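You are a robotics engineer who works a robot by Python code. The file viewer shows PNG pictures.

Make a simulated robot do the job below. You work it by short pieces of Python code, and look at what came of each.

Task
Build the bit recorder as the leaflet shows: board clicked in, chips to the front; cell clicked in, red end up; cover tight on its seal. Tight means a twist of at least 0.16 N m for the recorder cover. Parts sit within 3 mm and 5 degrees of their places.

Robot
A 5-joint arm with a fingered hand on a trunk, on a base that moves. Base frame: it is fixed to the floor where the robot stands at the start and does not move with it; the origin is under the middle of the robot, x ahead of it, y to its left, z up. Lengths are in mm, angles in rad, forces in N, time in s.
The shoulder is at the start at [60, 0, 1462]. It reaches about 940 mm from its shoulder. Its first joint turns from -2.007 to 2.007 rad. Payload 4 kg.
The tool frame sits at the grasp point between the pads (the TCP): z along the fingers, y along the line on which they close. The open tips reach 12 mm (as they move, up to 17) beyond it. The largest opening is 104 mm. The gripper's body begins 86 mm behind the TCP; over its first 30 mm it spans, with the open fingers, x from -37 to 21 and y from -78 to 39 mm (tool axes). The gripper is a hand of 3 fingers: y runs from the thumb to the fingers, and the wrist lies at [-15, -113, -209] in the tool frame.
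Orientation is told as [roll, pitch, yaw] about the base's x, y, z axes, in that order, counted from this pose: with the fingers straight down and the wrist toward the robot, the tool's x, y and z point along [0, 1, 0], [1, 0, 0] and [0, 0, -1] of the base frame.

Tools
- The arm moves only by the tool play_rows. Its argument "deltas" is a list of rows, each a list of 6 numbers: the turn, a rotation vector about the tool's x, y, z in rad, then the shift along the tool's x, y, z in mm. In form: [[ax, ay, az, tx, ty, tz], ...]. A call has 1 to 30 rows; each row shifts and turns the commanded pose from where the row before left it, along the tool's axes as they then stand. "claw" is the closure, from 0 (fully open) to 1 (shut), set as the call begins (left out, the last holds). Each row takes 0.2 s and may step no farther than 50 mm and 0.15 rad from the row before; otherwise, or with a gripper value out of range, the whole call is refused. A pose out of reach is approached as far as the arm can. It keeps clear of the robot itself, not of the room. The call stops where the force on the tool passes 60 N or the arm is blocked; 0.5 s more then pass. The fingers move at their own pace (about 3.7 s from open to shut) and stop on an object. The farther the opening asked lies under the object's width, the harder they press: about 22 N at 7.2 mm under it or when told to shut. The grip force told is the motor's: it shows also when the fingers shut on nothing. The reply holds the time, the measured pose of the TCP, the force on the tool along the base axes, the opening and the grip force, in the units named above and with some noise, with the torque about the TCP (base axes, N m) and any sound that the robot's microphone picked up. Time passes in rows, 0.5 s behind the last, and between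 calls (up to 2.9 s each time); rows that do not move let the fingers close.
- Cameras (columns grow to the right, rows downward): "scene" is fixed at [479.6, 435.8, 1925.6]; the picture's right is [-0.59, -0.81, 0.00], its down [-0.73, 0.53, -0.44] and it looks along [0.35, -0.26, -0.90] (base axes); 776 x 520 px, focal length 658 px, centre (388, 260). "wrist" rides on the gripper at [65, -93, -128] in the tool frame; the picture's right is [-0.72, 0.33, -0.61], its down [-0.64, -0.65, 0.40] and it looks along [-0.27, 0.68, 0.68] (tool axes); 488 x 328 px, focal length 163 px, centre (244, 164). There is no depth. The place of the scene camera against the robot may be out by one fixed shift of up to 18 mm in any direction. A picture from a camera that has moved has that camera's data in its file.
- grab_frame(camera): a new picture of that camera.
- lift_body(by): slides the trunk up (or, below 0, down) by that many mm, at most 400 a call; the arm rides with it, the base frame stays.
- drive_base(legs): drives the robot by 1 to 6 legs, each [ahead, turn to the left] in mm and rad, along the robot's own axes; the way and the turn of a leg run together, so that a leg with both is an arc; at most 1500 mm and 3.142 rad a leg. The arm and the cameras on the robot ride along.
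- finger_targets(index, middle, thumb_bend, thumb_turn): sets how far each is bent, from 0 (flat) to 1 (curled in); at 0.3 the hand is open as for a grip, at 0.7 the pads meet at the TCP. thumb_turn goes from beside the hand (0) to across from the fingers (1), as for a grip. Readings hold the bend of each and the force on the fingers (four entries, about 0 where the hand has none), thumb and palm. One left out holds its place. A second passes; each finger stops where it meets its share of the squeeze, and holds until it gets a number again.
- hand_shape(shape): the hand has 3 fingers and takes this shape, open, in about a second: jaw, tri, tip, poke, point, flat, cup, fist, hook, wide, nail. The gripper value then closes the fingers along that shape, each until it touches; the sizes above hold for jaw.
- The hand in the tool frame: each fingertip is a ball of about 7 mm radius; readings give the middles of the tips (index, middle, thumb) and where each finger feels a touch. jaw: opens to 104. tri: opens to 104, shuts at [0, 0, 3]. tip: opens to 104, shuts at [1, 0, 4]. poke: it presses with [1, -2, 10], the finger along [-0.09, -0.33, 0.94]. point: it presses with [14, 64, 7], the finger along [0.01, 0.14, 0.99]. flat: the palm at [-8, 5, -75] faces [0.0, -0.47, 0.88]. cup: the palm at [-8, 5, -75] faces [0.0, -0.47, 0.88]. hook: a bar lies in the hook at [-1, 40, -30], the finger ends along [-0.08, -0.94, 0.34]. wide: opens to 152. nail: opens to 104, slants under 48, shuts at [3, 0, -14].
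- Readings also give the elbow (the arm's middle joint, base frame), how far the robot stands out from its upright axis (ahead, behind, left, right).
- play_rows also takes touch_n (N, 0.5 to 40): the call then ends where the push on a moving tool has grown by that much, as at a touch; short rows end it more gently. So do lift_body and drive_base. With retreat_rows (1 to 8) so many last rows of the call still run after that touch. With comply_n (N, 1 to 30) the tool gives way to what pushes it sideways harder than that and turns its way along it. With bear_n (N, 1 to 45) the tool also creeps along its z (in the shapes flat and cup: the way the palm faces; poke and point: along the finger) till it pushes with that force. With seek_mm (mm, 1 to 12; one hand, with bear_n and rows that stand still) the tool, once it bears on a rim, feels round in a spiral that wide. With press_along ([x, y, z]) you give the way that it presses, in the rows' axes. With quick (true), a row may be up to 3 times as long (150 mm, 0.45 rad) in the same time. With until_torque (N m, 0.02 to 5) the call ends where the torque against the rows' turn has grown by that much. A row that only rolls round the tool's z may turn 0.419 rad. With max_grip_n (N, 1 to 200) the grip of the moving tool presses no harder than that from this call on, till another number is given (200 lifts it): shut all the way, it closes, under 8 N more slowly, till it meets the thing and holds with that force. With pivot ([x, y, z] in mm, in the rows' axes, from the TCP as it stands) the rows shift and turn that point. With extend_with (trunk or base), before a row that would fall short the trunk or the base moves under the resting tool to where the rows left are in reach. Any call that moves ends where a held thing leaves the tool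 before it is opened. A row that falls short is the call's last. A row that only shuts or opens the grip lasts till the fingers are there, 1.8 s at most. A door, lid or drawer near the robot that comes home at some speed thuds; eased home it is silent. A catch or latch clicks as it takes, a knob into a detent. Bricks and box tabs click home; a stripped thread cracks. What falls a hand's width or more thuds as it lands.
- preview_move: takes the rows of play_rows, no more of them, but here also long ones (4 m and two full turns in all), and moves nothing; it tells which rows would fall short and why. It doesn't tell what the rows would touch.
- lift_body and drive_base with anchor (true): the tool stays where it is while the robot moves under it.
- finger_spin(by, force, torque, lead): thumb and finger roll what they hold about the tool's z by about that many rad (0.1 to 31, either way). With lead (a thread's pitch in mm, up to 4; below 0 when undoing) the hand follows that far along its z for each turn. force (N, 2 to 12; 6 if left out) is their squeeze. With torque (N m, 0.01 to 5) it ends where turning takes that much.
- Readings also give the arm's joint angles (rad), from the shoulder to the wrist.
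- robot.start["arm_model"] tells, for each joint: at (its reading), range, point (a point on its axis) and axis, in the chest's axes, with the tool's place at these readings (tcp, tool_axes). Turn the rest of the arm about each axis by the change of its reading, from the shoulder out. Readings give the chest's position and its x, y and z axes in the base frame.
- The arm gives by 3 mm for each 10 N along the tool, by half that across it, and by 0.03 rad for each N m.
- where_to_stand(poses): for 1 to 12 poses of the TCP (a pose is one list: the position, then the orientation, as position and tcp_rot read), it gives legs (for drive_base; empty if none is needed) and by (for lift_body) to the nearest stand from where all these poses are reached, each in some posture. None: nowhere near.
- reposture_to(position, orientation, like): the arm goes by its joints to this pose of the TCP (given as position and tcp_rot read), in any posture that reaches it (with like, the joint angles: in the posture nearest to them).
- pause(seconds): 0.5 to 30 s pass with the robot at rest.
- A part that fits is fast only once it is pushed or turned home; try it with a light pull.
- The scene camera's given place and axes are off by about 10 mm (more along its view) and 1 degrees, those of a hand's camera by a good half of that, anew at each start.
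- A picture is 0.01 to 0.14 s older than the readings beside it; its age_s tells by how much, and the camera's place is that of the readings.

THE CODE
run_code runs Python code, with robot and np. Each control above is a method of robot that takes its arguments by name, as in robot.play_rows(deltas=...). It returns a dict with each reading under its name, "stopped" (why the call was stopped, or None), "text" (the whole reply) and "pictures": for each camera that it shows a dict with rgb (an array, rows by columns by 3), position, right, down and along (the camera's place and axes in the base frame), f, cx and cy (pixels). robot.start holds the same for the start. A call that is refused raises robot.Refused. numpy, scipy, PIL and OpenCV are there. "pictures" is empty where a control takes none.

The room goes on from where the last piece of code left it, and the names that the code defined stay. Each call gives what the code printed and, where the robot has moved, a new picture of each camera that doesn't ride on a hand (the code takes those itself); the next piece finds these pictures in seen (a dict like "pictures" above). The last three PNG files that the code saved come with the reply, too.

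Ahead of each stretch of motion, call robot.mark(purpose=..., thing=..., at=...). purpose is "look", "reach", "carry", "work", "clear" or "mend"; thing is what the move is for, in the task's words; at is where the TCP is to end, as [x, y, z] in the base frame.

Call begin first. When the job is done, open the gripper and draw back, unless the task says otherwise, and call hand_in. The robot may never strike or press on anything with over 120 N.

Request:
begin()

```text
The code runs in /workdir/runs/start0.
time_s: 0.0
position: [343.6, 25.2, 1020.7]
tcp_rot: [0.047, -0.483, -0.01]
contact_force: [0.7, -0.4, -0.1]
moment: [0.0, -0.02, 0.02]
gripper_width: 103.6
gripper_force: 0.0
shape: jaw
bend: [0.3, 0.3, 0.3, 0.97]
finger forces: [0.0, 0.0, 0.1, 0.0, 0.1, 0.0]
fingertips: [[6.5, 58.5, 2.5], [-11.1, 58.9, 3.8], [0.5, -58.7, 2.1]]
joint angles: [-0.03, 1.623, 0.0, 2.398, 0.0, -2.011, 0.045]
elbow: [396.6, 7.7, 1407.4]
trunk travel left (down, up): [-975.0, 15.0]
robot x, y, heading: [-2.0, -4.5, -0.0]
stands out: [468.0, 286.0, 326.0, 326.0]
chest position: [0.3, -0.4, 1461.8]
chest axes: [[1.0, 0.0, 0.0], [0.0, 1.0, -0.0001], [0.0, 0.0001, 1.0]]
at 0 s; pictures: scene
```

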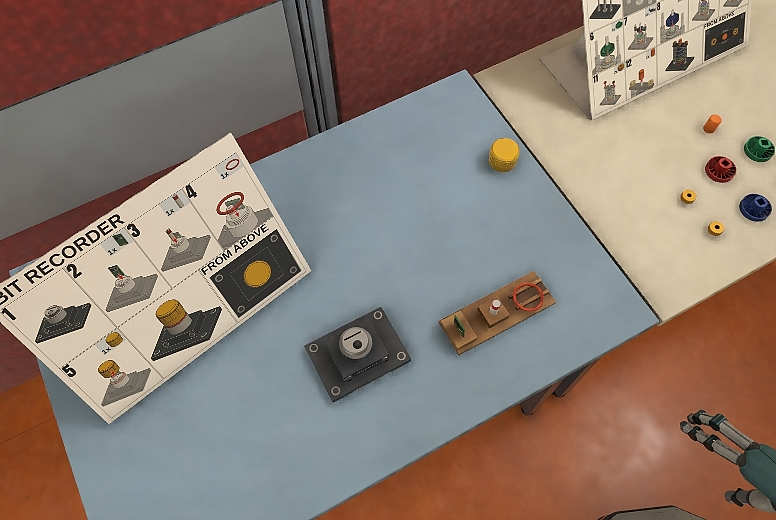

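```python
from PIL import Image
import cv2, json
s=robot.start
print({k:v for k,v in s.items() if k not in('pictures','text')})
P=s['pictures']
for k,v in P.items(): print(k,{a:b for a,b in v.items() if a!='rgb'})
def crop(rgb,box,sc,name):
    im=Image.fromarray(np.asarray(rgb).astype(np.uint8)).crop(box)
    im=im.resize((int(im.width*sc),int(im.height*sc)),Image.BICUBIC); im.save(name)
fr=[robot.grab_frame(camera='scene') for i in range(8)]
print(fr[0].keys())
sc0=np.mean([f['pictures']['scene']['rgb'].astype(float) for f in fr],0)
crop(sc0,(0,120,330,430),4,'a.png')
crop(sc0,(290,250,570,415),5,'b.png')
w=robot.grab_frame(camera='wrist')
print({a:b for a,b in w['pictures']['wrist'].items() if a!='rgb'})
crop(w['pictures']['wrist']['rgb'],(0,0,488,328),2.5,'c.png')
```

```text
{'stopped': None, 'time_s': 0.0, 'position': [343.6, 25.2, 1020.7], 'tcp_rot': [0.047, -0.483, -0.01], 'contact_force': [0.7, -0.4, -0.1], 'moment': [0.0, -0.02, 0.02], 'gripper_width': 103.6, 'gripper_force': 0.0, 'shape': 'jaw', 'bend': [0.3, 0.3, 0.3, 0.97], 'finger forces': [0.0, 0.0, 0.1, 0.0, 0.1, 0.0], 'fingertips': [[6.5, 58.5, 2.5], [-11.1, 58.9, 3.8], [0.5, -58.7, 2.1]], 'joint angles': [-0.03, 1.623, 0.0, 2.398, 0.0, -2.011, 0.045], 'elbow': [396.6, 7.7, 1407.4], 'trunk travel left (down, up)': [-975.0, 15.0], 'robot x, y, heading': [-2.0, -4.5, -0.0], 'stands out': [468.0, 286.0, 326.0, 326.0], 'chest position': [0.3, -0.4, 1461.8], 'chest axes': [[1.0, 0.0, 0.0], [0.0, 1.0, -0.0001], [0.0, 0.0001, 1.0]], 'arm_model': {'at': [-0.02985, 1.62246, 0.0, 2.39826, 0.0, -2.0101, 0.04608], 'range': [[-1.95477, 1.95477], [-0.31416, 2.70526], [0.0, 0.0], [0.03491, 2.56563], [0.0, 0.0], [-2.00713, 2.00713], [-3.00197, 3.00197]], 'point': [[60.0, -0.1, -99.9], [60.0, -0.1, 0.1], [161.6, 2.9, -5.2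], [396.8, 9.9, -54.8], [333.3, 8.0, -155.9], [147.6, 2.5, -309.8], [210.9, 4.4, -339.6]], 'axis': [[0.0, 0.0001, -1.0], [-0.0298, 0.9996, 0.0001], [0.0, 0.0, 0.0], [-0.0298, 0.9996, 0.0001], [0.0, 0.0, 0.0], [-0.0298, 0.9996, 0.0001], [0.9044, 0.027, -0.4258]], 'slides': [False, False, False, False, False, False, False], 'tcp': [345.3, 25.1, -441.3], 'tool_axes': [[-0.0101, 0.9991, 0.0418], [0.885, -0.0105, 0.4656], [0.4656, 0.0417, -0.884]]}}
scene {'position': array([ 479.6,  435.8, 1925.6]), 'right': array([-0.5873, -0.8094,  0.    ]), 'down': array([-0.7282,  0.5283, -0.4366]), 'along': array([ 0.3534, -0.2564, -0.8997]), 'f': 658.4, 'cx': 388.0, 'cy': 260.0, 'age_s': 0.038}
wrist {'position': array([ 202.4,   85.2, 1094.5]), 'right': array([ 0.0096, -0.7485,  0.6631]), 'down': array([-0.3835, -0.6152, -0.6889]), 'along': array([ 0.9235, -0.2476, -0.2929]), 'f': 163.1, 'cx': 244.0, 'cy': 164.0, 'age_s': 0.039}
dict_keys(['stopped', 'text', 'taken', 'pictures'])
{'position': array([ 202.4,   85.2, 1094.5]), 'right': array([ 0.0096, -0.7485,  0.6631]), 'down': array([-0.3835, -0.6152, -0.6889]), 'along': array([ 0.9235, -0.2476, -0.2929]), 'f': 163.1, 'cx': 244.0, 'cy': 164.0, 'age_s': 0.039}
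at 0 s; pictures: a.png, b.png, c.png
```

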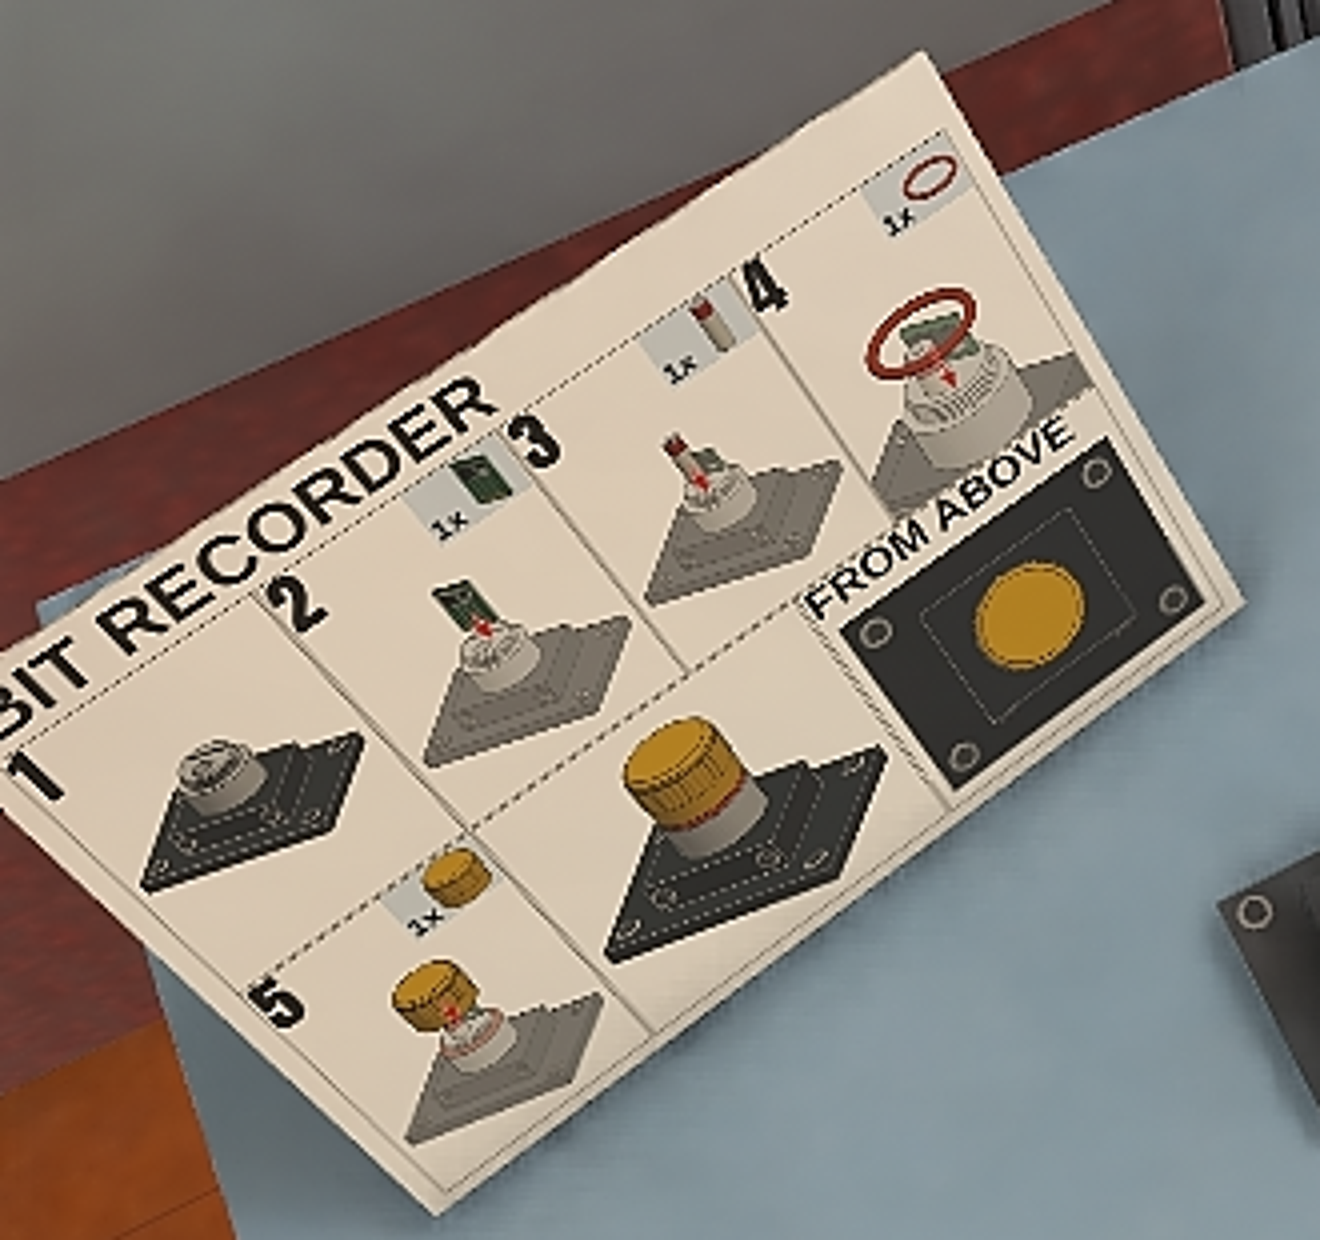

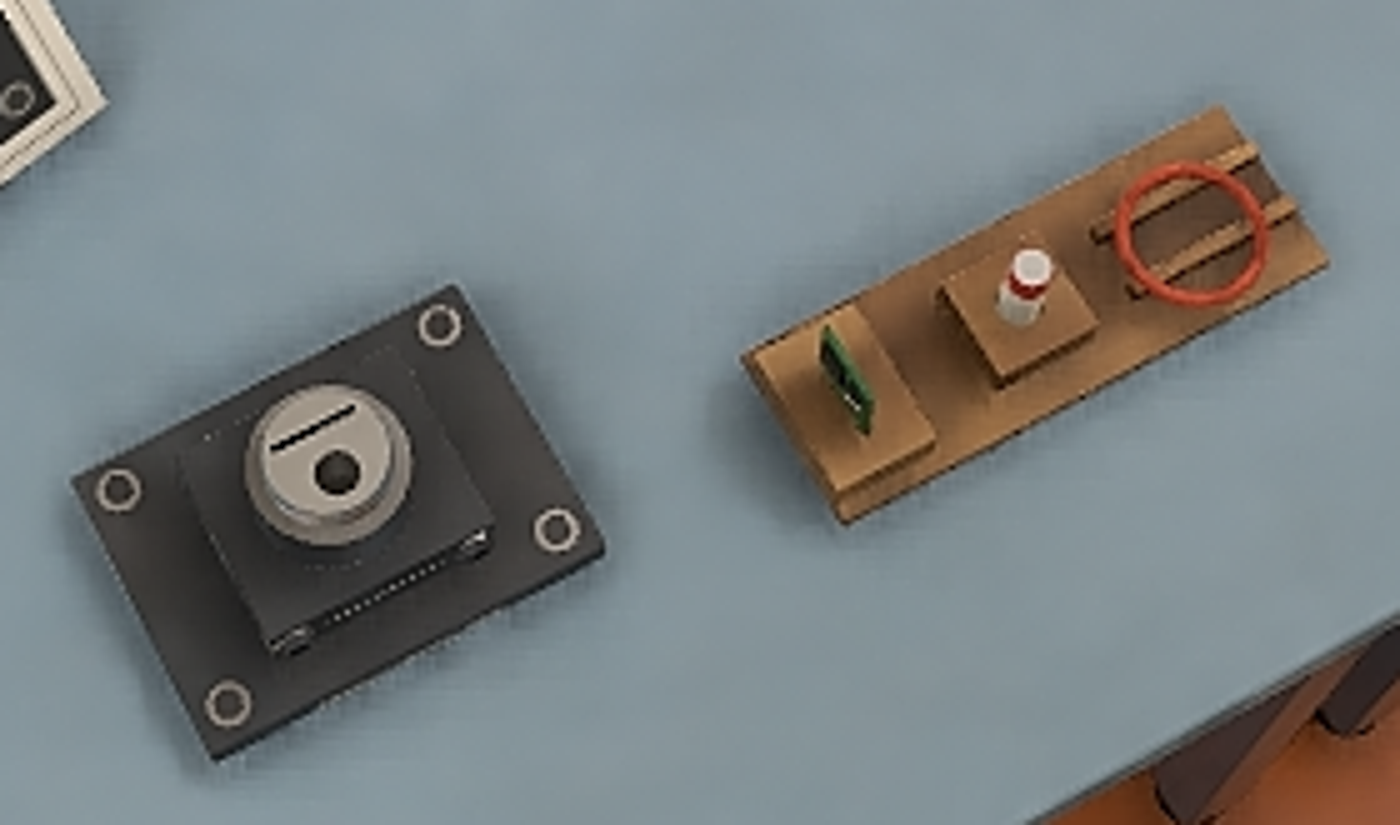

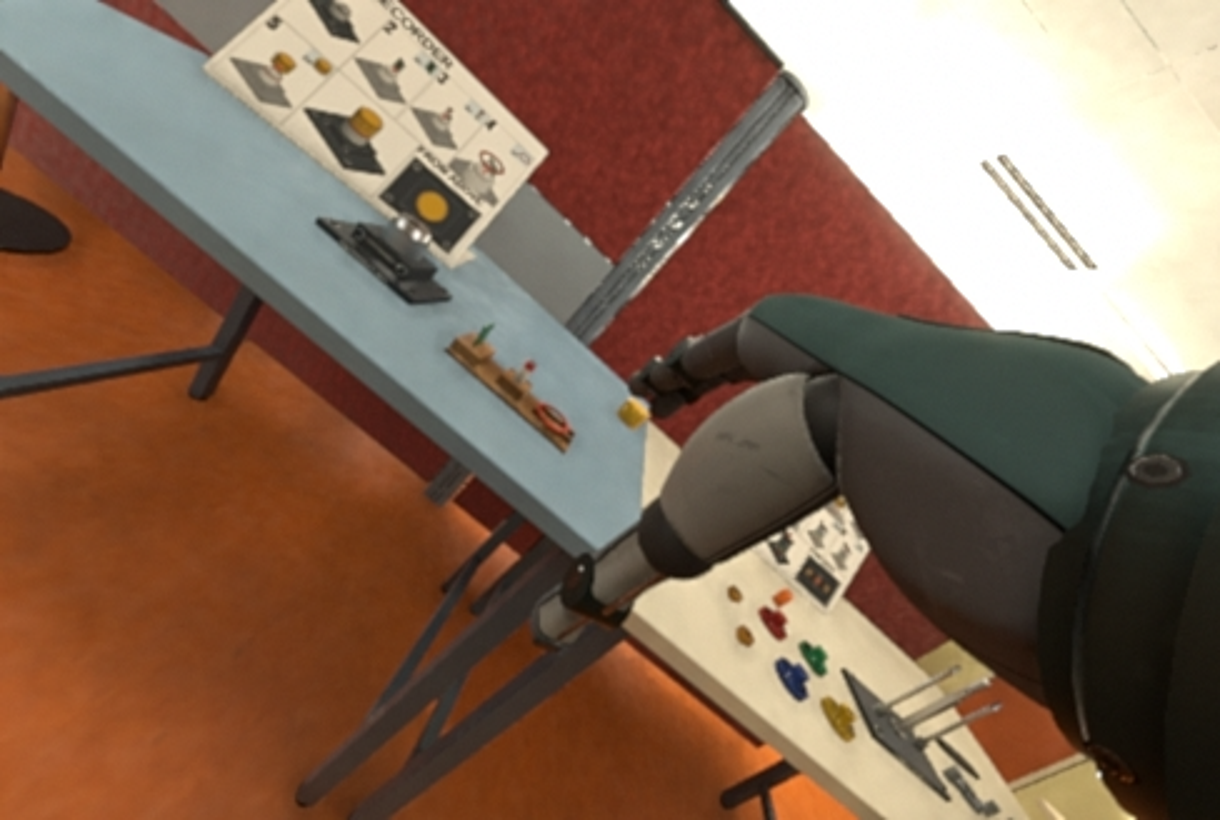

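```python
def grab(cam,n=6):
    fr=[robot.grab_frame(camera=cam)['pictures'][cam] for i in range(n)]
    d=dict(fr[-1]); d['rgb']=np.mean([f['rgb'].astype(float) for f in fr],0)
    for k in('position','right','down','along'): d[k]=np.mean([f[k] for f in fr],0)
    return d
S0=grab('scene',12); W0=grab('wrist',12)
from PIL import ImageDraw
def cropg(c,box,sc,name,step=10,pts=None,gam=1.0):
    rgb=c['rgb'] if isinstance(c,dict) else c
    rgb=255*(np.clip(np.asarray(rgb,float),0,255)/255)**gam
    im=Image.fromarray(rgb.astype(np.uint8)).crop(box)
    im=im.resize((int(im.width*sc),int(im.height*sc)),Image.BICUBIC)
    d=ImageDraw.Draw(im)
    if step:
        for u in range(-(-box[0]//step)*step,box[2],step):
            x=(u-box[0])*sc; d.line([(x,0),(x,8)],fill=(255,255,0)); d.text((x+2,8),str(u),fill=(255,255,0))
            for v in range(-(-box[1]//step)*step,box[3],step):
                y=(v-box[1])*sc; d.ellipse([x-1,y-1,x+1,y+1],fill=(0,255,255))
        for v in range(-(-box[1]//step)*step,box[3],step):
            y=(v-box[1])*sc; d.line([(0,y),(8,y)],fill=(255,255,0)); d.text((10,y-5),str(v),fill=(255,255,0))
    if pts is not None:
        for p in pts:
            x=(p[0]-box[0])*sc;y=(p[1]-box[1])*sc; d.ellipse([x-1.5,y-1.5,x+1.5,y+1.5],fill=(255,0,255))
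    im.save(name)
cropg(S0,(430,265,565,360),10,'a.png')
cropg(S0,(298,300,418,408),10,'b.png')
cropg(W0,(115,70,275,190),8,'c.png')
```

```text
at 0 s; pictures: a.png, b.png, c.png
```

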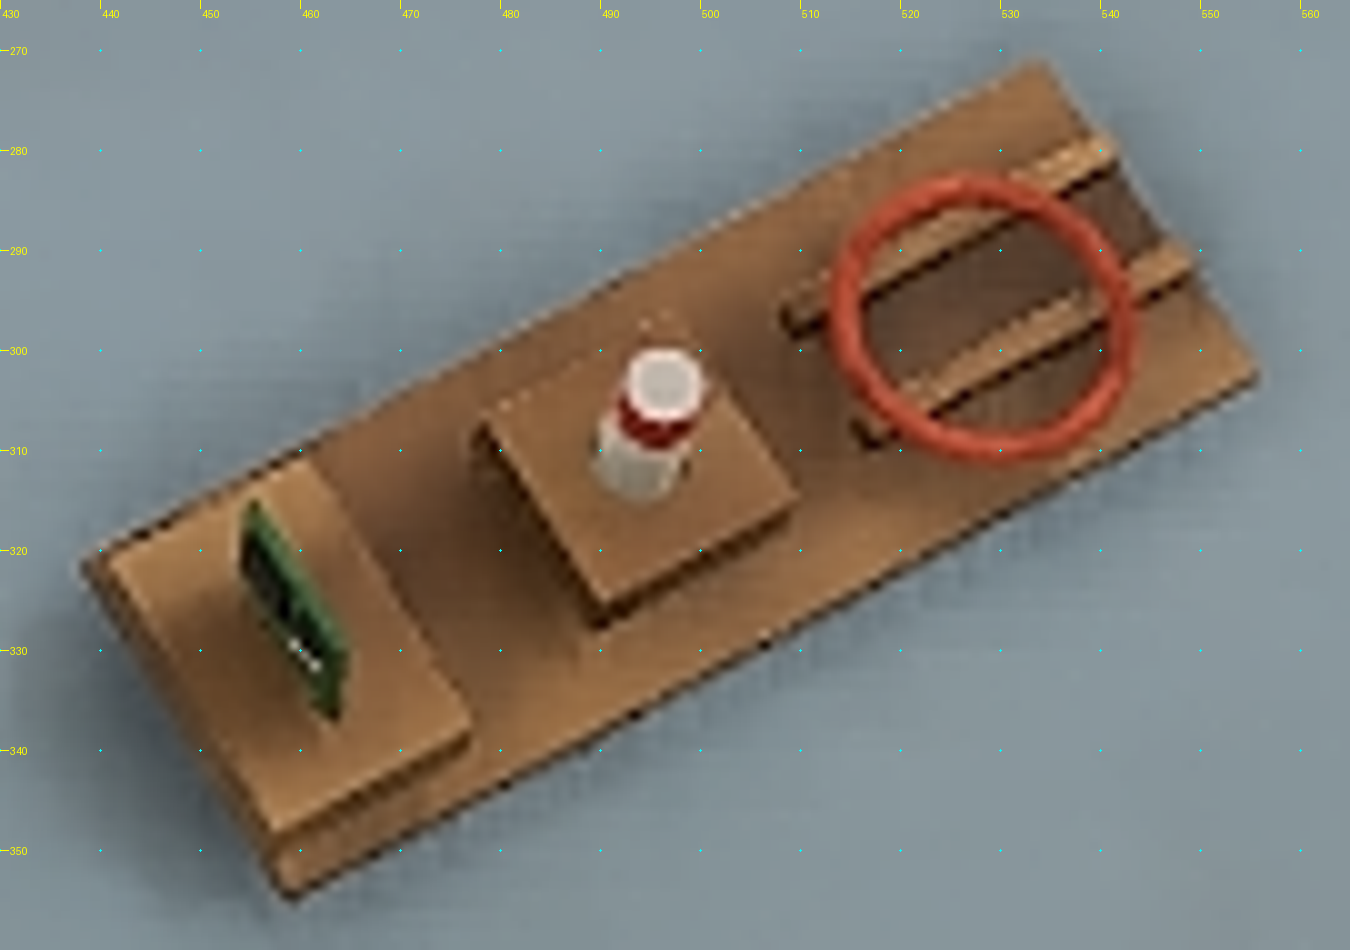

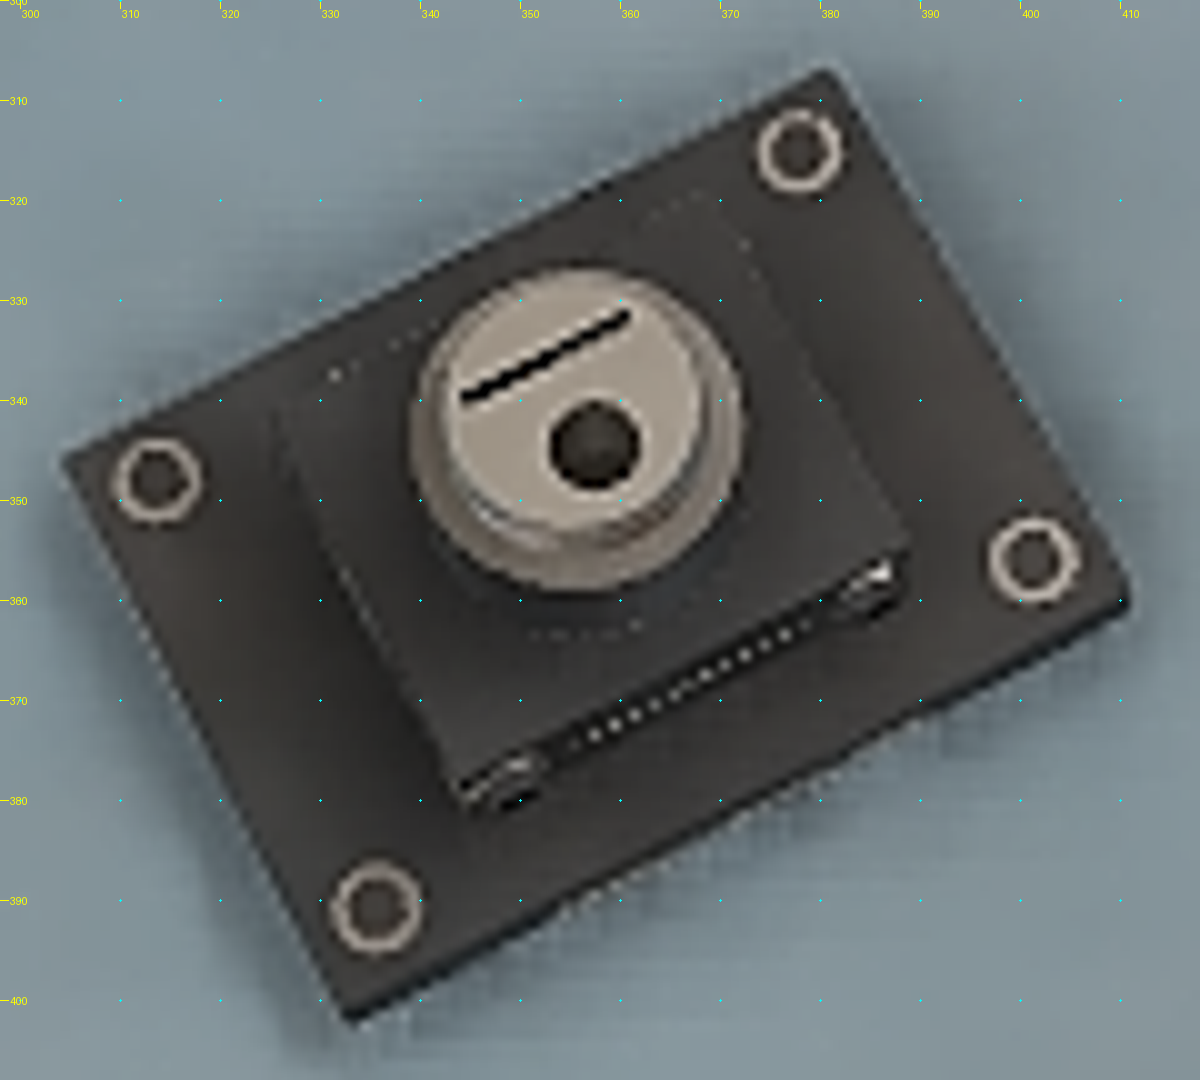

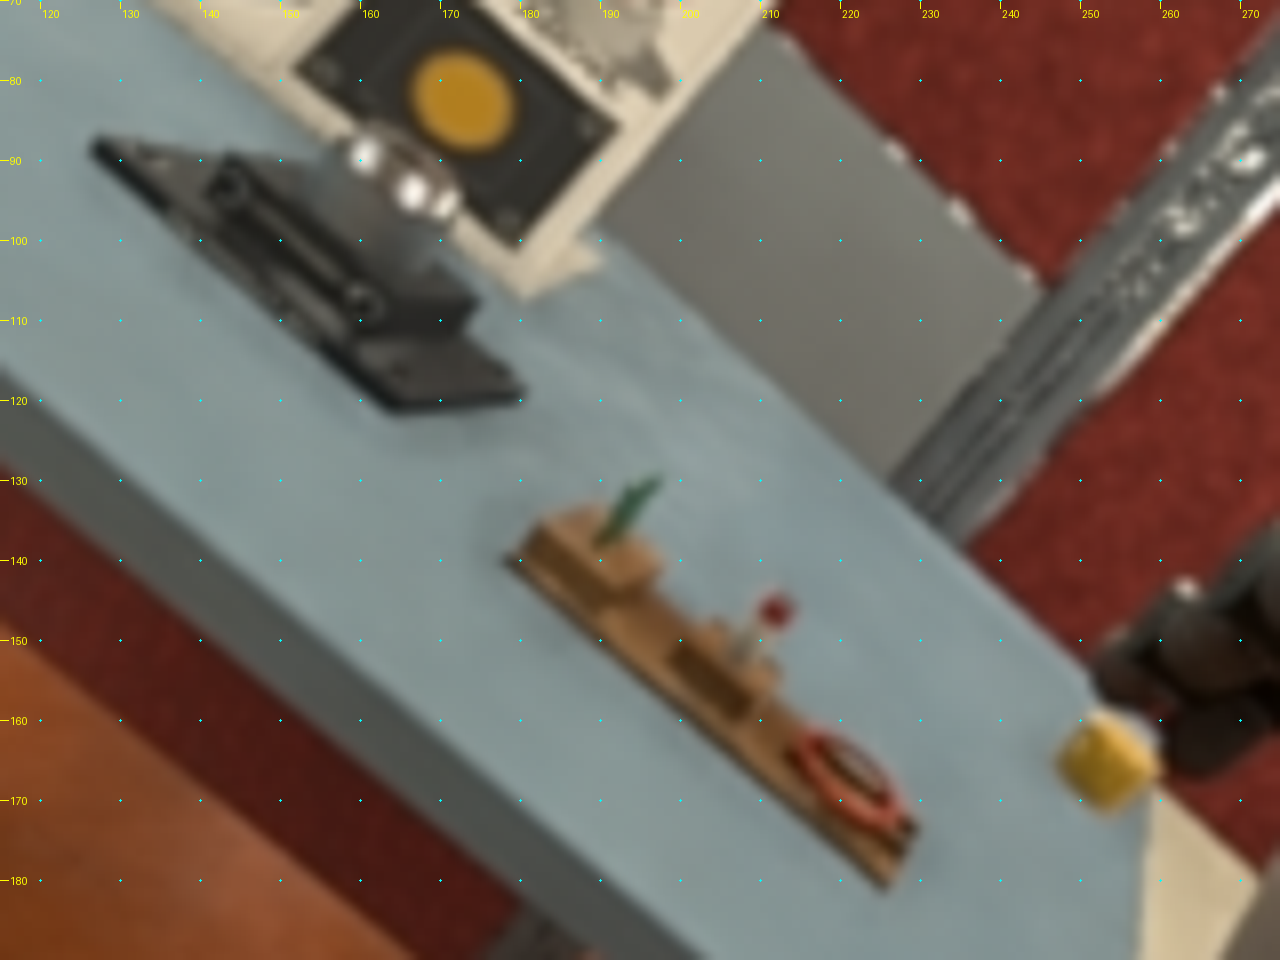

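```python
np.set_printoptions(precision=2,suppress=True,linewidth=160)
def ray(c,uv):
    d=c['along']+c['right']*(uv[0]-c['cx'])/c['f']+c['down']*(uv[1]-c['cy'])/c['f']
    return np.array(c['position'],float),d/np.linalg.norm(d)
def proj(c,p):
    q=np.asarray(p,float)-c['position']; z=q@c['along']
    return np.stack([c['cx']+c['f']*(q@c['right'])/z,c['cy']+c['f']*(q@c['down'])/z],-1)
def tri(obs):
    A=np.zeros((3,3));b=np.zeros(3);R=[]
    for c,uv in obs:
        o,d=ray(c,uv);M=np.eye(3)-np.outer(d,d);A+=M;b+=M@o;R.append((o,M))
    p=np.linalg.solve(A,b);return p,np.array([np.linalg.norm(M@(p-o)) for o,M in R])
def onz(c,uv,z):
    o,d=ray(c,uv);return o+d*(z-o[2])/d[2]
pr={'plateFL':((332.8,402),(126.3,88.5)),'plateFR':((411.3,360),(164,121.3)),'plateBR':((381,306.3),(180.7,119)),
'trayFL':((459,355),(177.5,140)),'trayFR':((556,302),(225.5,181.3)),'celltop':((496.4,303.4),(212.8,145)),'ring':((528.3,296.8),(220.8,167.3)),
'boardtop':((460,322.5),(196.3,130)),'cover':((503.5,155),(253.3,165)),'tablecorner':((660,322),(238,222)),'leafBR':((311,270),(180.5,107.5)),'leafBL':((109,423.5),(82,27.5)),'leafTR':((230.5,132.5),(219.5,61))}
for k,(a,b) in pr.items(): print(k,*tri([(S0,a),(W0,b)]))
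cropg(S0,(470,125,540,185),14,'a.png')
cropg(S0,(670,395,776,520),8,'b.png')
# rectify leaflet
src=np.float32([[109,423.5],[311,270],[230.5,132.5],[-12,290]])
```

```text
plateFL [736.16 361.27 875.78] [5.04 5.04]
plateFR [717.77 220.05 876.16] [7.1 7.1]
plateBR [823.33 206.49 879.56] [7.7 7.7]
trayFL [679.51 150.5  872.  ] [7.46 7.46]
trayFR [657.85 -41.57 870.58] [9.85 9.85]
celltop [703.76  60.77 921.68] [8.11 8.11]
ring [690.06  -4.71 884.14] [8.77 8.77]
boardtop [712.03 129.1  922.64] [7.24 7.24]
cover [ 935.94 -156.35  891.35] [8.07 8.07]
tablecorner [ 530.52 -129.91  873.61] [34.33 34.33]
leafBR [954.1  262.96 873.64] [5.84 5.84]
leafBL [914.84 664.19 879.15] [3.2 3.2]
leafTR [1099.24  277.38 1128.28] [3.08 3.08]
at 0 s; pictures: a.png, b.png
```

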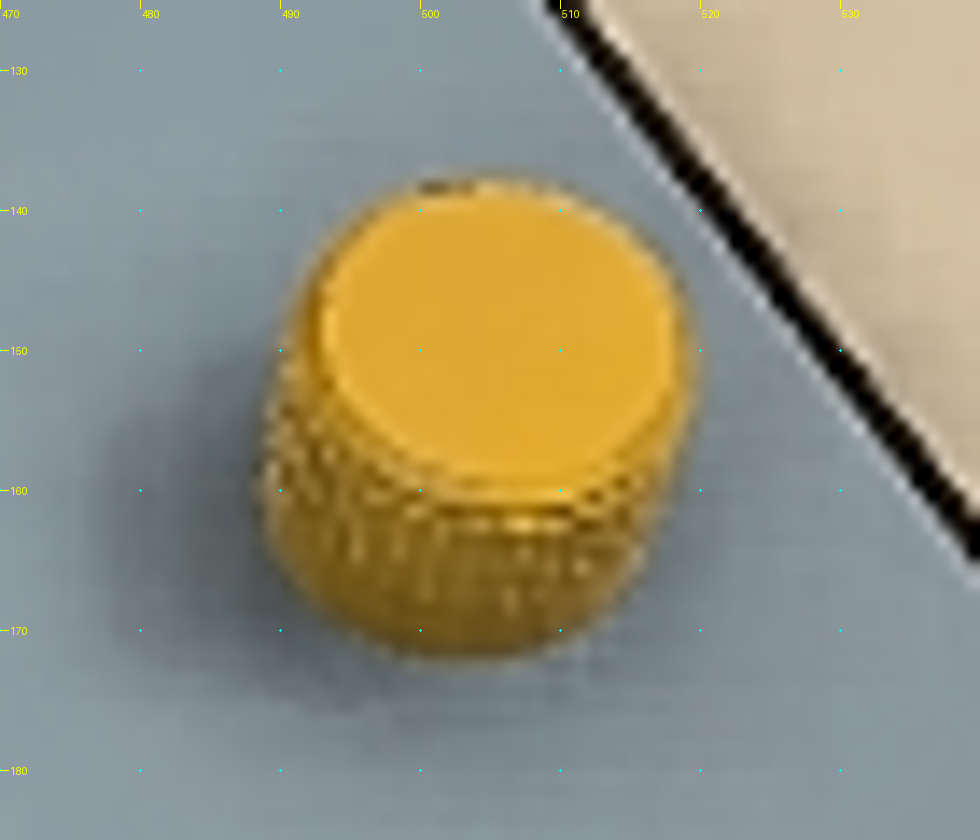

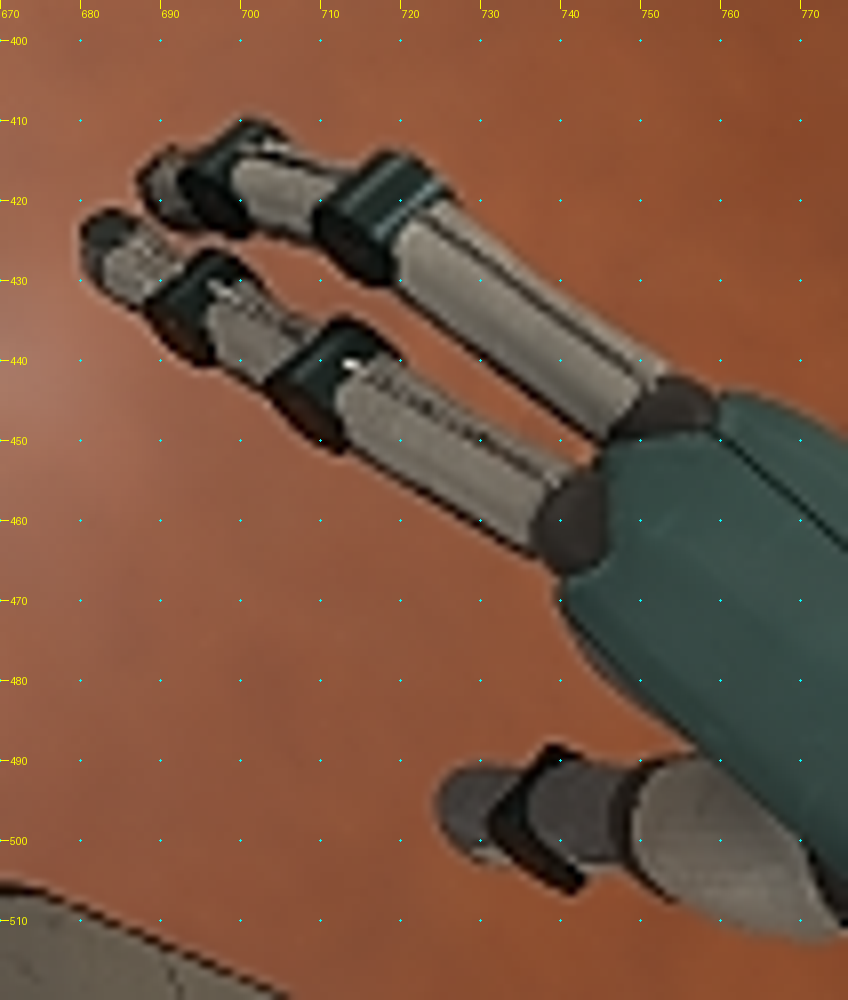

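```python
from scipy.spatial.transform import Rotation as Rot
from scipy.optimize import least_squares
R0=np.array([[0,1,0],[1,0,0],[0,0,-1.]]).T
def Rof(rpy): return Rot.from_euler('xyz',rpy).as_matrix()@R0
def rpyof(R): return Rot.from_matrix(R@R0.T).as_euler('xyz')
R=Rof(s['tcp_rot']);p=np.array(s['position'])
print(R.T)
tips=np.array(s['fingertips'])@R.T+p
print(tips,proj(S0,tips),proj(W0,tips))
Z=872
def az(a,b): d=b-a; return np.degrees(np.arctan2(d[1],d[0])),np.linalg.norm(d)
T=[onz(S0,uv,Z) for uv in [(315,520),(660,322),(466,70),(9,270),(88,520)]]
print(np.array(T),az(T[0],T[1]),az(T[1],T[2]),az(T[4],T[3]))
B=[onz(S0,uv,Z+8) for uv in [(335.7,390.7),(401.3,356),(377.9,315.1),(313.7,347.9)]]
print(np.array(B),np.mean(B,0),[az(B[i],B[(i+1)%4]) for i in range(4)])
for z in (920,930,940,950):
    a,b=onz(S0,(344,340),z),onz(S0,(361,331.3),z)
    print(z,'neck c',onz(S0,(355.3,340.3),z),'slot',(a+b)/2,az(a,b),'hole',onz(S0,(357.4,344.5),z),az(onz(S0,(342.5,340.3),z),onz(S0,(368.2,340.3),z)),az(onz(S0,(339,343),z),onz(S0,(372.5,343),z)))
a,b=onz(S0,(455.5,315.3),922),onz(S0,(464.5,330.3),922);print('board',(a+b)/2,az(b,a))
TT=[onz(S0,uv,Z+3) for uv in [(459,355),(556,302),(534,270.5),(438,321.5)]]
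print(np.array(TT),[az(TT[i],TT[(i+1)%4]) for i in range(4)])
print('ring',az(onz(S0,(513,296.8),884),onz(S0,(543.7,296.8),884)),'cell',az(onz(S0,(492.5,303.4),922),onz(S0,(500.4,303.4),922)))
print('cover',onz(S0,(505.5,149.5),910),az(onz(S0,(491,151),905),onz(S0,(520,151),905)),onz(S0,(502.5,160.5),872))
```

```text
[[-0.01  1.    0.04]
 [ 0.89 -0.01  0.46]
 [ 0.46  0.04 -0.88]]
[[ 396.49   31.28 1045.93]
 [ 397.66   13.75 1044.23]
 [ 292.59   26.31  991.6 ]] [[674.11 435.57]
 [682.19 427.21]
 [718.45 505.35]] [[251.9  157.85]
 [260.88 166.84]
 [214.33 256.41]]
[[ 608.29  477.04  872.  ]
 [ 526.86 -170.09  872.  ]
 [1152.26 -251.54  872.  ]
 [1270.57  688.69  872.  ]
 [ 807.28  751.28  872.  ]] (np.float64(-97.17217001103197), np.float64(652.2375828002171)) (np.float64(-7.419924175261049), np.float64(630.6832285722127)) (np.float64(-7.6940239844881315), np.float64(467.49814181217295))
[[750.44 343.33 880.  ]
 [735.05 223.37 880.  ]
 [816.28 212.69 880.  ]
 [831.55 332.63 880.  ]] [783.33 278.01 880.  ] [(np.float64(-97.30947077984712), np.float64(120.94119308127328)), (np.float64(-7.489074186318026), np.float64(81.93025143307872)), (np.float64(82.74628407904893), np.float64(120.9004722612679)), (np.float64(172.48210964672322), np.float64(81.81274124410119))]
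920 neck c [789.59 275.65 920.  ] slot [798.68 274.77 920.  ] (np.float64(-97.34206081754657), np.float64(30.74570930787646)) hole [781.82 276.94 920.  ] (np.float64(-125.9646091352791), np.float64(41.19170799059158)) (np.float64(-125.96460913527899), np.float64(53.59277963460296))
930 neck c [786.5  277.24 930.  ] slot [795.5  276.38 930.  ] (np.float64(-97.34206081754616), np.float64(30.439964386358163)) hole [778.82 278.52 930.  ] (np.float64(-125.96460913527912), np.float64(40.78208480054996)) (np.float64(-125.96460913527899), np.float64(53.059836320814156))
940 neck c [783.42 278.83 940.  ] slot [792.33 277.98 940.  ] (np.float64(-97.34206081754635), np.float64(30.134219464839965)) hole [775.81 280.1  940.  ] (np.float64(-125.96460913527908), np.float64(40.37246161050823)) (np.float64(-125.96460913527899), np.float64(52.52689300702538))
950 neck c [780.34 280.42 950.  ] slot [789.16 279.58 950.  ] (np.float64(-97.34206081754616), np.float64(29.828474543321683)) hole [772.81 281.68 950.  ] (np.float64(-125.9646091352791), np.float64(39.96283842046661)) (np.float64(-125.96460913527902), np.float64(51.993949693236544))
board [713.92 121.79 922.  ] (np.float64(-8.620205507434251), np.float64(29.050641090656985))
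[[681.49 143.92 875.  ]
 [657.53 -50.37 875.  ]
 [724.74 -59.52 875.  ]
 [748.57 135.84 875.  ]] [(np.float64(-97.02974682358261), np.float64(195.76541513312205)), (np.float64(-7.752509853435765), np.float64(67.82930301142935)), (np.float64(83.04449710128299), np.float64(196.8089718002512)), (np.float64(173.12947862789588), np.float64(67.56914204772761))]
ring (np.float64(-125.9646091352791), np.float64(52.55813727028378)) cell (np.float64(-125.96460913527937), np.float64(12.969892343948208))
cover [ 935.28 -165.77  910.  ] (np.float64(-125.96460913527895), np.float64(54.33112580807973)) [ 936.2 -167.   872. ]
at 0 s; pictures: none, as the robot has not moved
```

```python
AM=s['arm_model']; JI=[0,1,3,5,6]
q_at=np.array(AM['at'])[JI]; JP=np.array(AM['point'])[JI]; JA=np.array(AM['axis'])[JI]; JA/=np.linalg.norm(JA,axis=1)[:,None]
JR=np.array(AM['range'])[JI]
U_,_,V_=np.linalg.svd(np.array(AM['tool_axes']).T); RT0=U_@V_; PT0=np.array(AM['tcp'])
A_T=RT0.T@JA[4]; print('roll axis in tool',A_T*100)
H_T=np.cross(A_T,[1,0,0]); print(H_T*100)
def fk(q,ch,allp=False):
    Rm=np.eye(3);t=np.zeros(3);ps=[]
    for i in range(5):
        ps.append(Rm@JP[i]+t)
        Ri=Rot.from_rotvec(JA[i]*(q[i]-q_at[i])).as_matrix()
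        t=t+Rm@(JP[i]-Ri@JP[i]);Rm=Rm@Ri
    cp,cR=ch
    if allp: return np.array(ps)@cR.T+cp
    return cR@(Rm@PT0+t)+cp,cR@Rm@RT0
def chest(r): 
    U,_,V=np.linalg.svd(np.array(r['chest axes']).T); return np.array(r['chest position'],float),U@V
def qof(r): return np.array(r['joint angles'])[JI]
print(fk(qof(s),chest(s))[0])
for i in range(5):
    g=robot.grab_frame(camera='wrist'); print(g['pictures']['wrist']['position'],g['pictures']['wrist']['along']*100,g['taken'])
print(g['text'])
for poses in ([[935,-166,895,0,0,-0.3]],[[1100,200,900,0,0,0]],[[1200,300,900,0,0,-0.13]],[[783,279,965,0,0,-0.127]]):
    try: print(robot.where_to_stand(poses=poses)['text'])
    except Exception as e: print(e)
# leaflet rectified
BL=np.array([914.8,664.2,876]);
c=S0
BLp=onz(S0,(109,423.5),873);BRp=onz(S0,(311,270),873)
e1=(BRp-BLp);Wd=np.linalg.norm(e1);e1/=Wd
o,d=ray(S0,(230.5,132.5));TR=o+d*((BRp-o)@e1)/(d@e1);e2=TR-BRp;Hd=np.linalg.norm(e2);e2/=Hd
print(Wd,Hd,TR)
k=3.6
X,Y=np.meshgrid(np.arange(0,Wd,1/k),np.arange(Hd,0,-1/k))
uv=proj(S0,BLp+X[...,None]*e1+Y[...,None]*e2).astype(np.float32)-0.5
Image.fromarray(np.clip(cv2.remap(S0['rgb'].astype(np.float32),uv[...,0],uv[...,1],cv2.INTER_CUBIC),0,255).astype(np.uint8)).save('a.png')
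```

```text
roll axis in tool [ 0.   60.18 79.86]
[  0.    79.86 -60.18]
[ 345.57   24.66 1020.49]
[ 202.4   85.2 1094.5] [ 92.35 -24.76 -29.29] 
[ 202.4   85.2 1094.5] [ 92.35 -24.76 -29.29] 
[ 202.4   85.2 1094.5] [ 92.35 -24.76 -29.29] 
[ 202.4   85.2 1094.5] [ 92.35 -24.76 -29.29] 
[ 202.4   85.2 1094.5] [ 92.35 -24.76 -29.29] 
taken
legs: [[300.0, 0.0]]
by: -100.0
legs: [[0.0, 0.464], [503.1, 0.0], [0.0, -0.988]]
by: -100.0
legs: [[0.0, 0.62], [645.2, 0.0], [0.0, -0.62]]
by: -200.0
legs: [[0.0, 0.785], [424.3, 0.0], [0.0, -0.524]]
by: 0.0
407.62469788241754 286.8909533885749 [1111.53  271.49 1114.27]
at 0 s; pictures: scene, a.png
```

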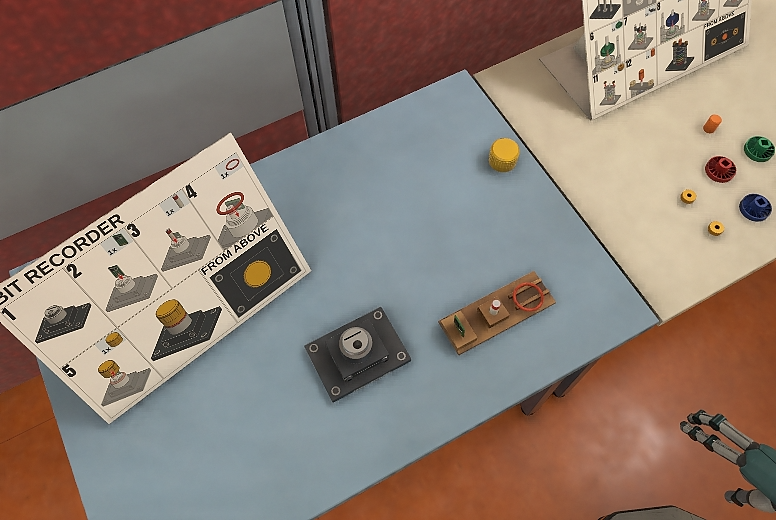

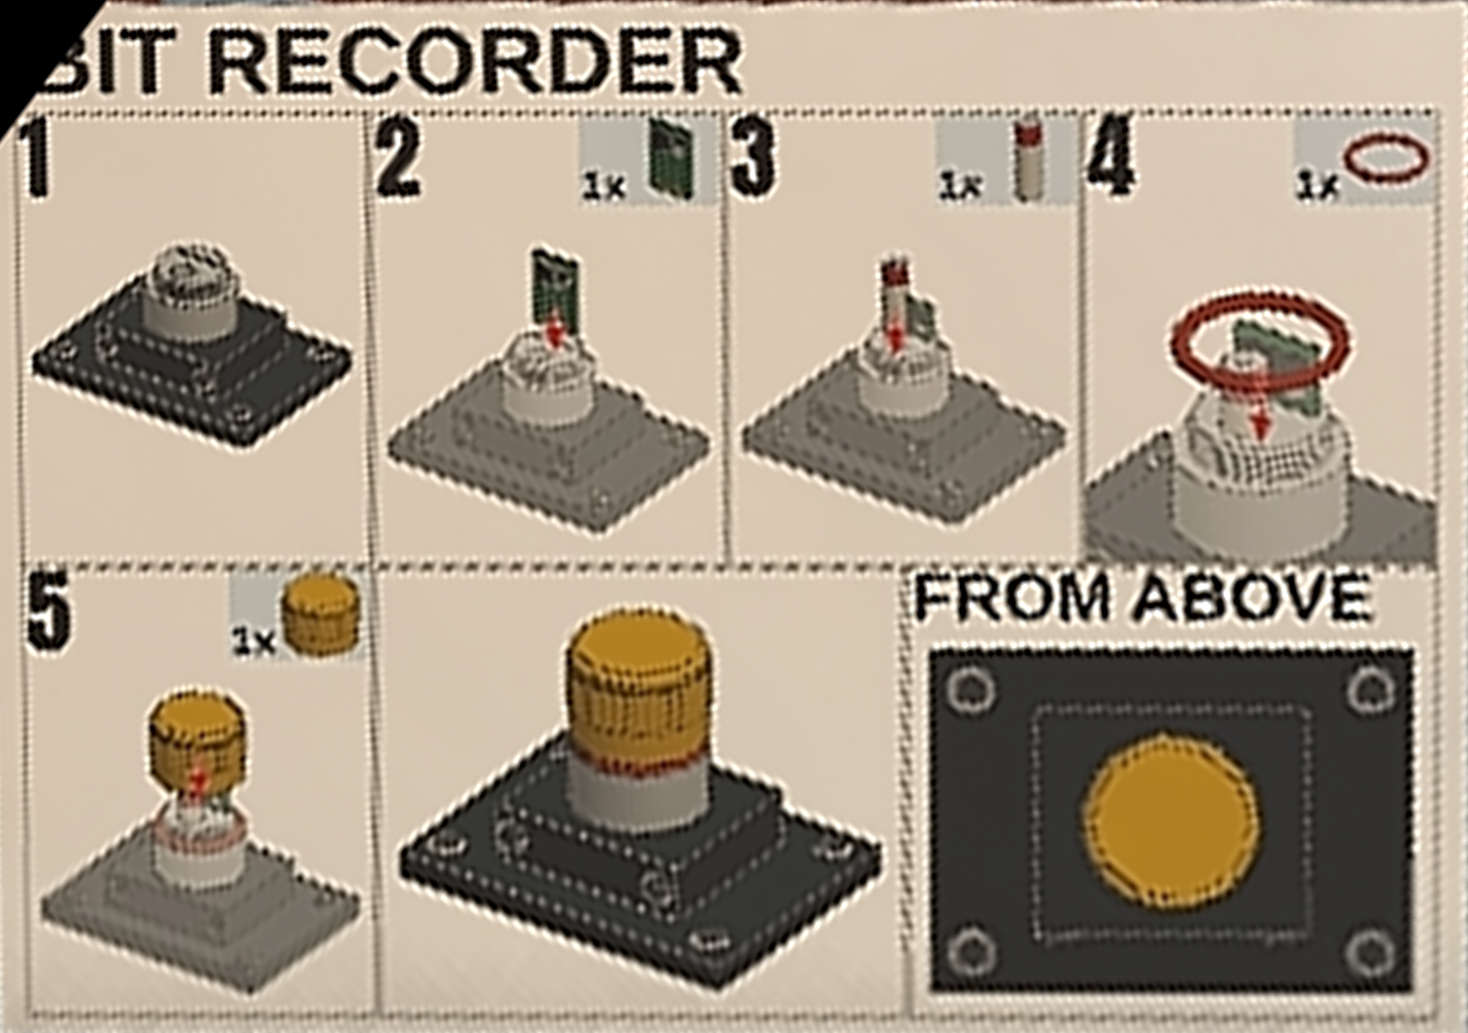

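```python
TH=np.radians(-7.35); Uv=np.array([np.cos(TH),np.sin(TH),0]); Vv=np.array([-np.sin(TH),np.cos(TH),0]); Zv=np.array([0,0,1.])
def uv_(p): return np.array([p@Uv,p@Vv,p[2]])
for q in [(527,412),(560,395)]: p_=onz(S0,q,0);print(p_,uv_(p_))
for q in [(124,318),(145,325),(81,157)]: p_=onz(W0,q,0);print(p_,uv_(p_))
def Rvert(azh):
    # roll axis straight down, thumb->finger horizontal direction at azimuth azh
    h=np.array([np.cos(azh),np.sin(azh),0]);a=-Zv;x=np.cross(h,a)
    return np.array([x,h,a]).T@np.array([[1,0,0],H_T,A_T])
def ik(p,R,ch,q0,mode='full',w=150):
    def f(q):
        pp,RR=fk(q,ch)
        e=Rot.from_matrix(RR@R.T).as_rotvec() if mode=='full' else (RR[:,2]-R[:,2])
        return np.r_[(pp-p)*10,e*w]
    r=least_squares(f,np.clip(q0,JR[:,0]+1e-4,JR[:,1]-1e-4),bounds=(JR[:,0],JR[:,1]))
    return r.x,np.linalg.norm(r.fun[:3])/10,np.linalg.norm(r.fun[3:])/w
for (bx,by,h,dz) in [(240,110,0.0,0),(250,120,0.45,0),(280,140,0.46,0),(200,100,0.46,-150)]:
    ch=(np.array([bx,by,1462+dz]),Rot.from_euler('z',h).as_matrix());print(bx,by,h,dz)
    for nm,p_,R_,m in [('board',[714,122,915],Rvert(TH-np.pi/2),'full'),('slot',[792,278,1010],Rvert(TH),'full'),('slot',[792,278,950],Rvert(TH),'full'),('cell',[704,55,912],R0,'z'),('ring',[690,-10,886],R0,'z'),('cover',[935,-166,895],R0,'z'),('rec',[783,279,950],R0,'z')]:
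        print('  ',nm,*ik(np.array(p_,float),R_,ch,np.array([0,1.5,1,0,0.]),m))
```

```text
[ 597.57 -151.82    0.  ] [612.09 -74.13   0.  ]
[ 578.22 -264.04    0.  ] [ 607.25 -187.9     0.  ]
[ 626.31 -127.22    0.  ] [637.44 -46.05   0.  ]
[ 631.4  -233.54    0.  ] [ 656.09 -150.84    0.  ]
[1302.03  707.89    0.  ] [1200.77  868.65    0.  ]
240 110 0.0 0
   board [0.05 1.34 1.75 0.05 1.65] 1.0981182294070181e-09 9.650234726642275e-05
   slot [-0.28  1.25  1.36  0.53  0.4 ] 7.511973768157138e-10 7.824209269428762e-05
   slot [-0.28  1.42  1.22  0.51  0.4 ] 6.913711253790676e-10 7.824231977652786e-05
   cell [ 0.17  1.42  1.96 -0.88 -0.  ] 1.1368683772161603e-13 2.3550918480429895e-16
   ring [ 0.34  1.5   1.88 -0.88 -0.  ] 4.263256414560601e-14 1.3561361452757996e-16
   cover [ 0.43  1.78  0.67  0.05 -0.  ] 3.979039320256561e-13 3.158613992397266e-16
   rec [-0.31  1.32  1.76 -0.58 -0.  ] 1.1368683772161603e-13 3.8528195517679094e-16
250 120 0.45 0
   board [0.6  1.34 1.75 0.05 1.55] 3.150456675580886e-09 7.809620974545786e-05
   slot [0.24 1.23 1.42 0.49 0.34] 9.466674391492817e-10 7.888284670385169e-05
   slot [0.24 1.39 1.28 0.46 0.34] 9.464710619600215e-10 7.88825355878726e-05
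   cell [ 0.71  1.42  1.95 -0.88 -0.  ] 2.842170943040401e-14 4.834511222255455e-16
   ring [ 0.87  1.5   1.86 -0.86 -0.  ] 2.2737367544323206e-13 3.3986182706250946e-16
   cover [ 0.93  1.85  0.51  0.13 -0.  ] 5.115907697472721e-13 5.68916931287577e-16
   rec [ 0.21  1.31  1.81 -0.62 -0.  ] 1.7053025658242404e-13 3.232640837565777e-16
280 140 0.46 0
   board [ 0.67  1.33  1.83 -0.02  1.49] 3.402447552018805e-09 7.257127551736177e-05
   slot [0.27 1.18 1.57 0.4  0.31] 1.1093235227702366e-09 7.77997457058445e-05
   slot [0.27 1.34 1.44 0.36 0.31] 1.1080523958427605e-09 7.779937955738263e-05
   cell [ 0.79  1.43  2.01 -0.94 -0.  ] 3.4838338570271113e-13 9.167509868743252e-16
   ring [ 0.87  1.63  1.11  1.05 -3.  ] 3.630840361311329e-06 0.08376453818467368
   cover [ 0.99  1.76  0.72  0.02 -0.  ] 3.06111178766429e-13 6.01967227855206e-16
   rec [ 0.25  1.3   1.91 -0.72 -0.  ] 1.1368683772161603e-13 8.047267746902378e-17
200 100 0.46 -150
   board [0.55 0.96 1.88 0.31 1.61] 2.8308875182971756e-09 8.167898864336452e-05
   slot [0.23 1.   1.34 0.8  0.36] 8.552674572506661e-10 7.905674782823393e-05
   slot [0.23 1.12 1.29 0.73 0.36] 8.551780639343447e-10 7.905646695257182e-05
   cell [ 0.65  0.96  2.17 -0.63 -0.  ] 1.1368683772161603e-13 3.1580601513632347e-16
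   ring [ 0.8   1.04  2.12 -0.66 -0.  ] 2.278173318171838e-13 2.980471206198066e-16
   cover [ 0.89  1.45  0.87  0.18 -0.  ] 3.639754730461873e-13 7.611721323161858e-16
   rec [ 0.21  0.93  1.91 -0.34 -0.  ] 2.2737367544323206e-13 2.563798952143958e-16
at 0 s; pictures: none, as the robot has not moved
```

```python
LOG=[]
def rep(r,full=False):
    global last
    last=r;LOG.append({k:v for k,v in r.items() if k not in('pictures',)})
    if full: print(r['text']);
    q=qof(r);pf,Rf=fk(q,chest(r))
    print('t',r['time_s'],'stop',r['stopped'],'p',r['position'],'fk',pf,'rot',r['tcp_rot'],'fkrot',np.round(rpyof(Rf),3).tolist(),'pitch %.3f roll %.3f'%(q[1:4].sum(),q[4]))
    print('  F',r['contact_force'],'M',r['moment'],'w',r['gripper_width'],'gf',r['gripper_force'],'tips',r['fingertips'],'bend',r['bend'],'ff',r['finger forces'],{k:v for k,v in r.items() if k not in s and k not in('text','pictures')})
    return r
robot.mark(purpose='reach',thing='board',at=[542,302,1020])
r=rep(robot.drive_base(legs=[[50,0.45],[230,0.05]]),True)
W1=grab('wrist');S1=grab('scene')
cropg(W1,(0,0,488,328),2.5,'a.png',step=0)
```

```text
time_s: 3.4
position: [548.5, 301.9, 1020.9]
tcp_rot: [0.047, -0.485, 0.484]
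contact_force: [0.4, 0.2, -0.1]
moment: [-0.02, -0.03, 0.0]
gripper_width: 103.4
gripper_force: 0.0
shape: jaw
bend: [0.3, 0.3, 0.3, 0.97]
finger forces: [0.0, 0.0, 0.0, 0.0, 0.1, 0.0]
fingertips: [[6.5, 58.5, 2.5], [-11.1, 58.9, 3.8], [0.5, -58.7, 2.1]]
joint angles: [-0.03, 1.625, 0.0, 2.396, 0.0, -2.011, 0.045]
elbow: [597.9, 314.6, 1407.4]
trunk travel left (down, up): [-975.0, 15.0]
robot x, y, heading: [256.0, 113.9, 0.496]
stands out: [469.0, 286.0, 326.0, 326.0]
chest position: [256.4, 117.9, 1462.0]
chest axes: [[0.8799, 0.4751, -0.0009], [-0.4751, 0.8799, -0.0001], [0.0008, 0.0005, 1.0]]
t 3.4 stop None p [548.5, 301.9, 1020.9] fk [ 547.85  303.75 1019.7 ] rot [0.047, -0.485, 0.484] fkrot [0.046, -0.484, 0.484] pitch 2.010 roll 0.045
  F [0.4, 0.2, -0.1] M [-0.02, -0.03, 0.0] w 103.4 gf 0.0 tips [[6.5, 58.5, 2.5], [-11.1, 58.9, 3.8], [0.5, -58.7, 2.1]] bend [0.3, 0.3, 0.3, 0.97] ff [0.0, 0.0, 0.0, 0.0, 0.1, 0.0] {}
at 3 s; pictures: scene, a.png
```

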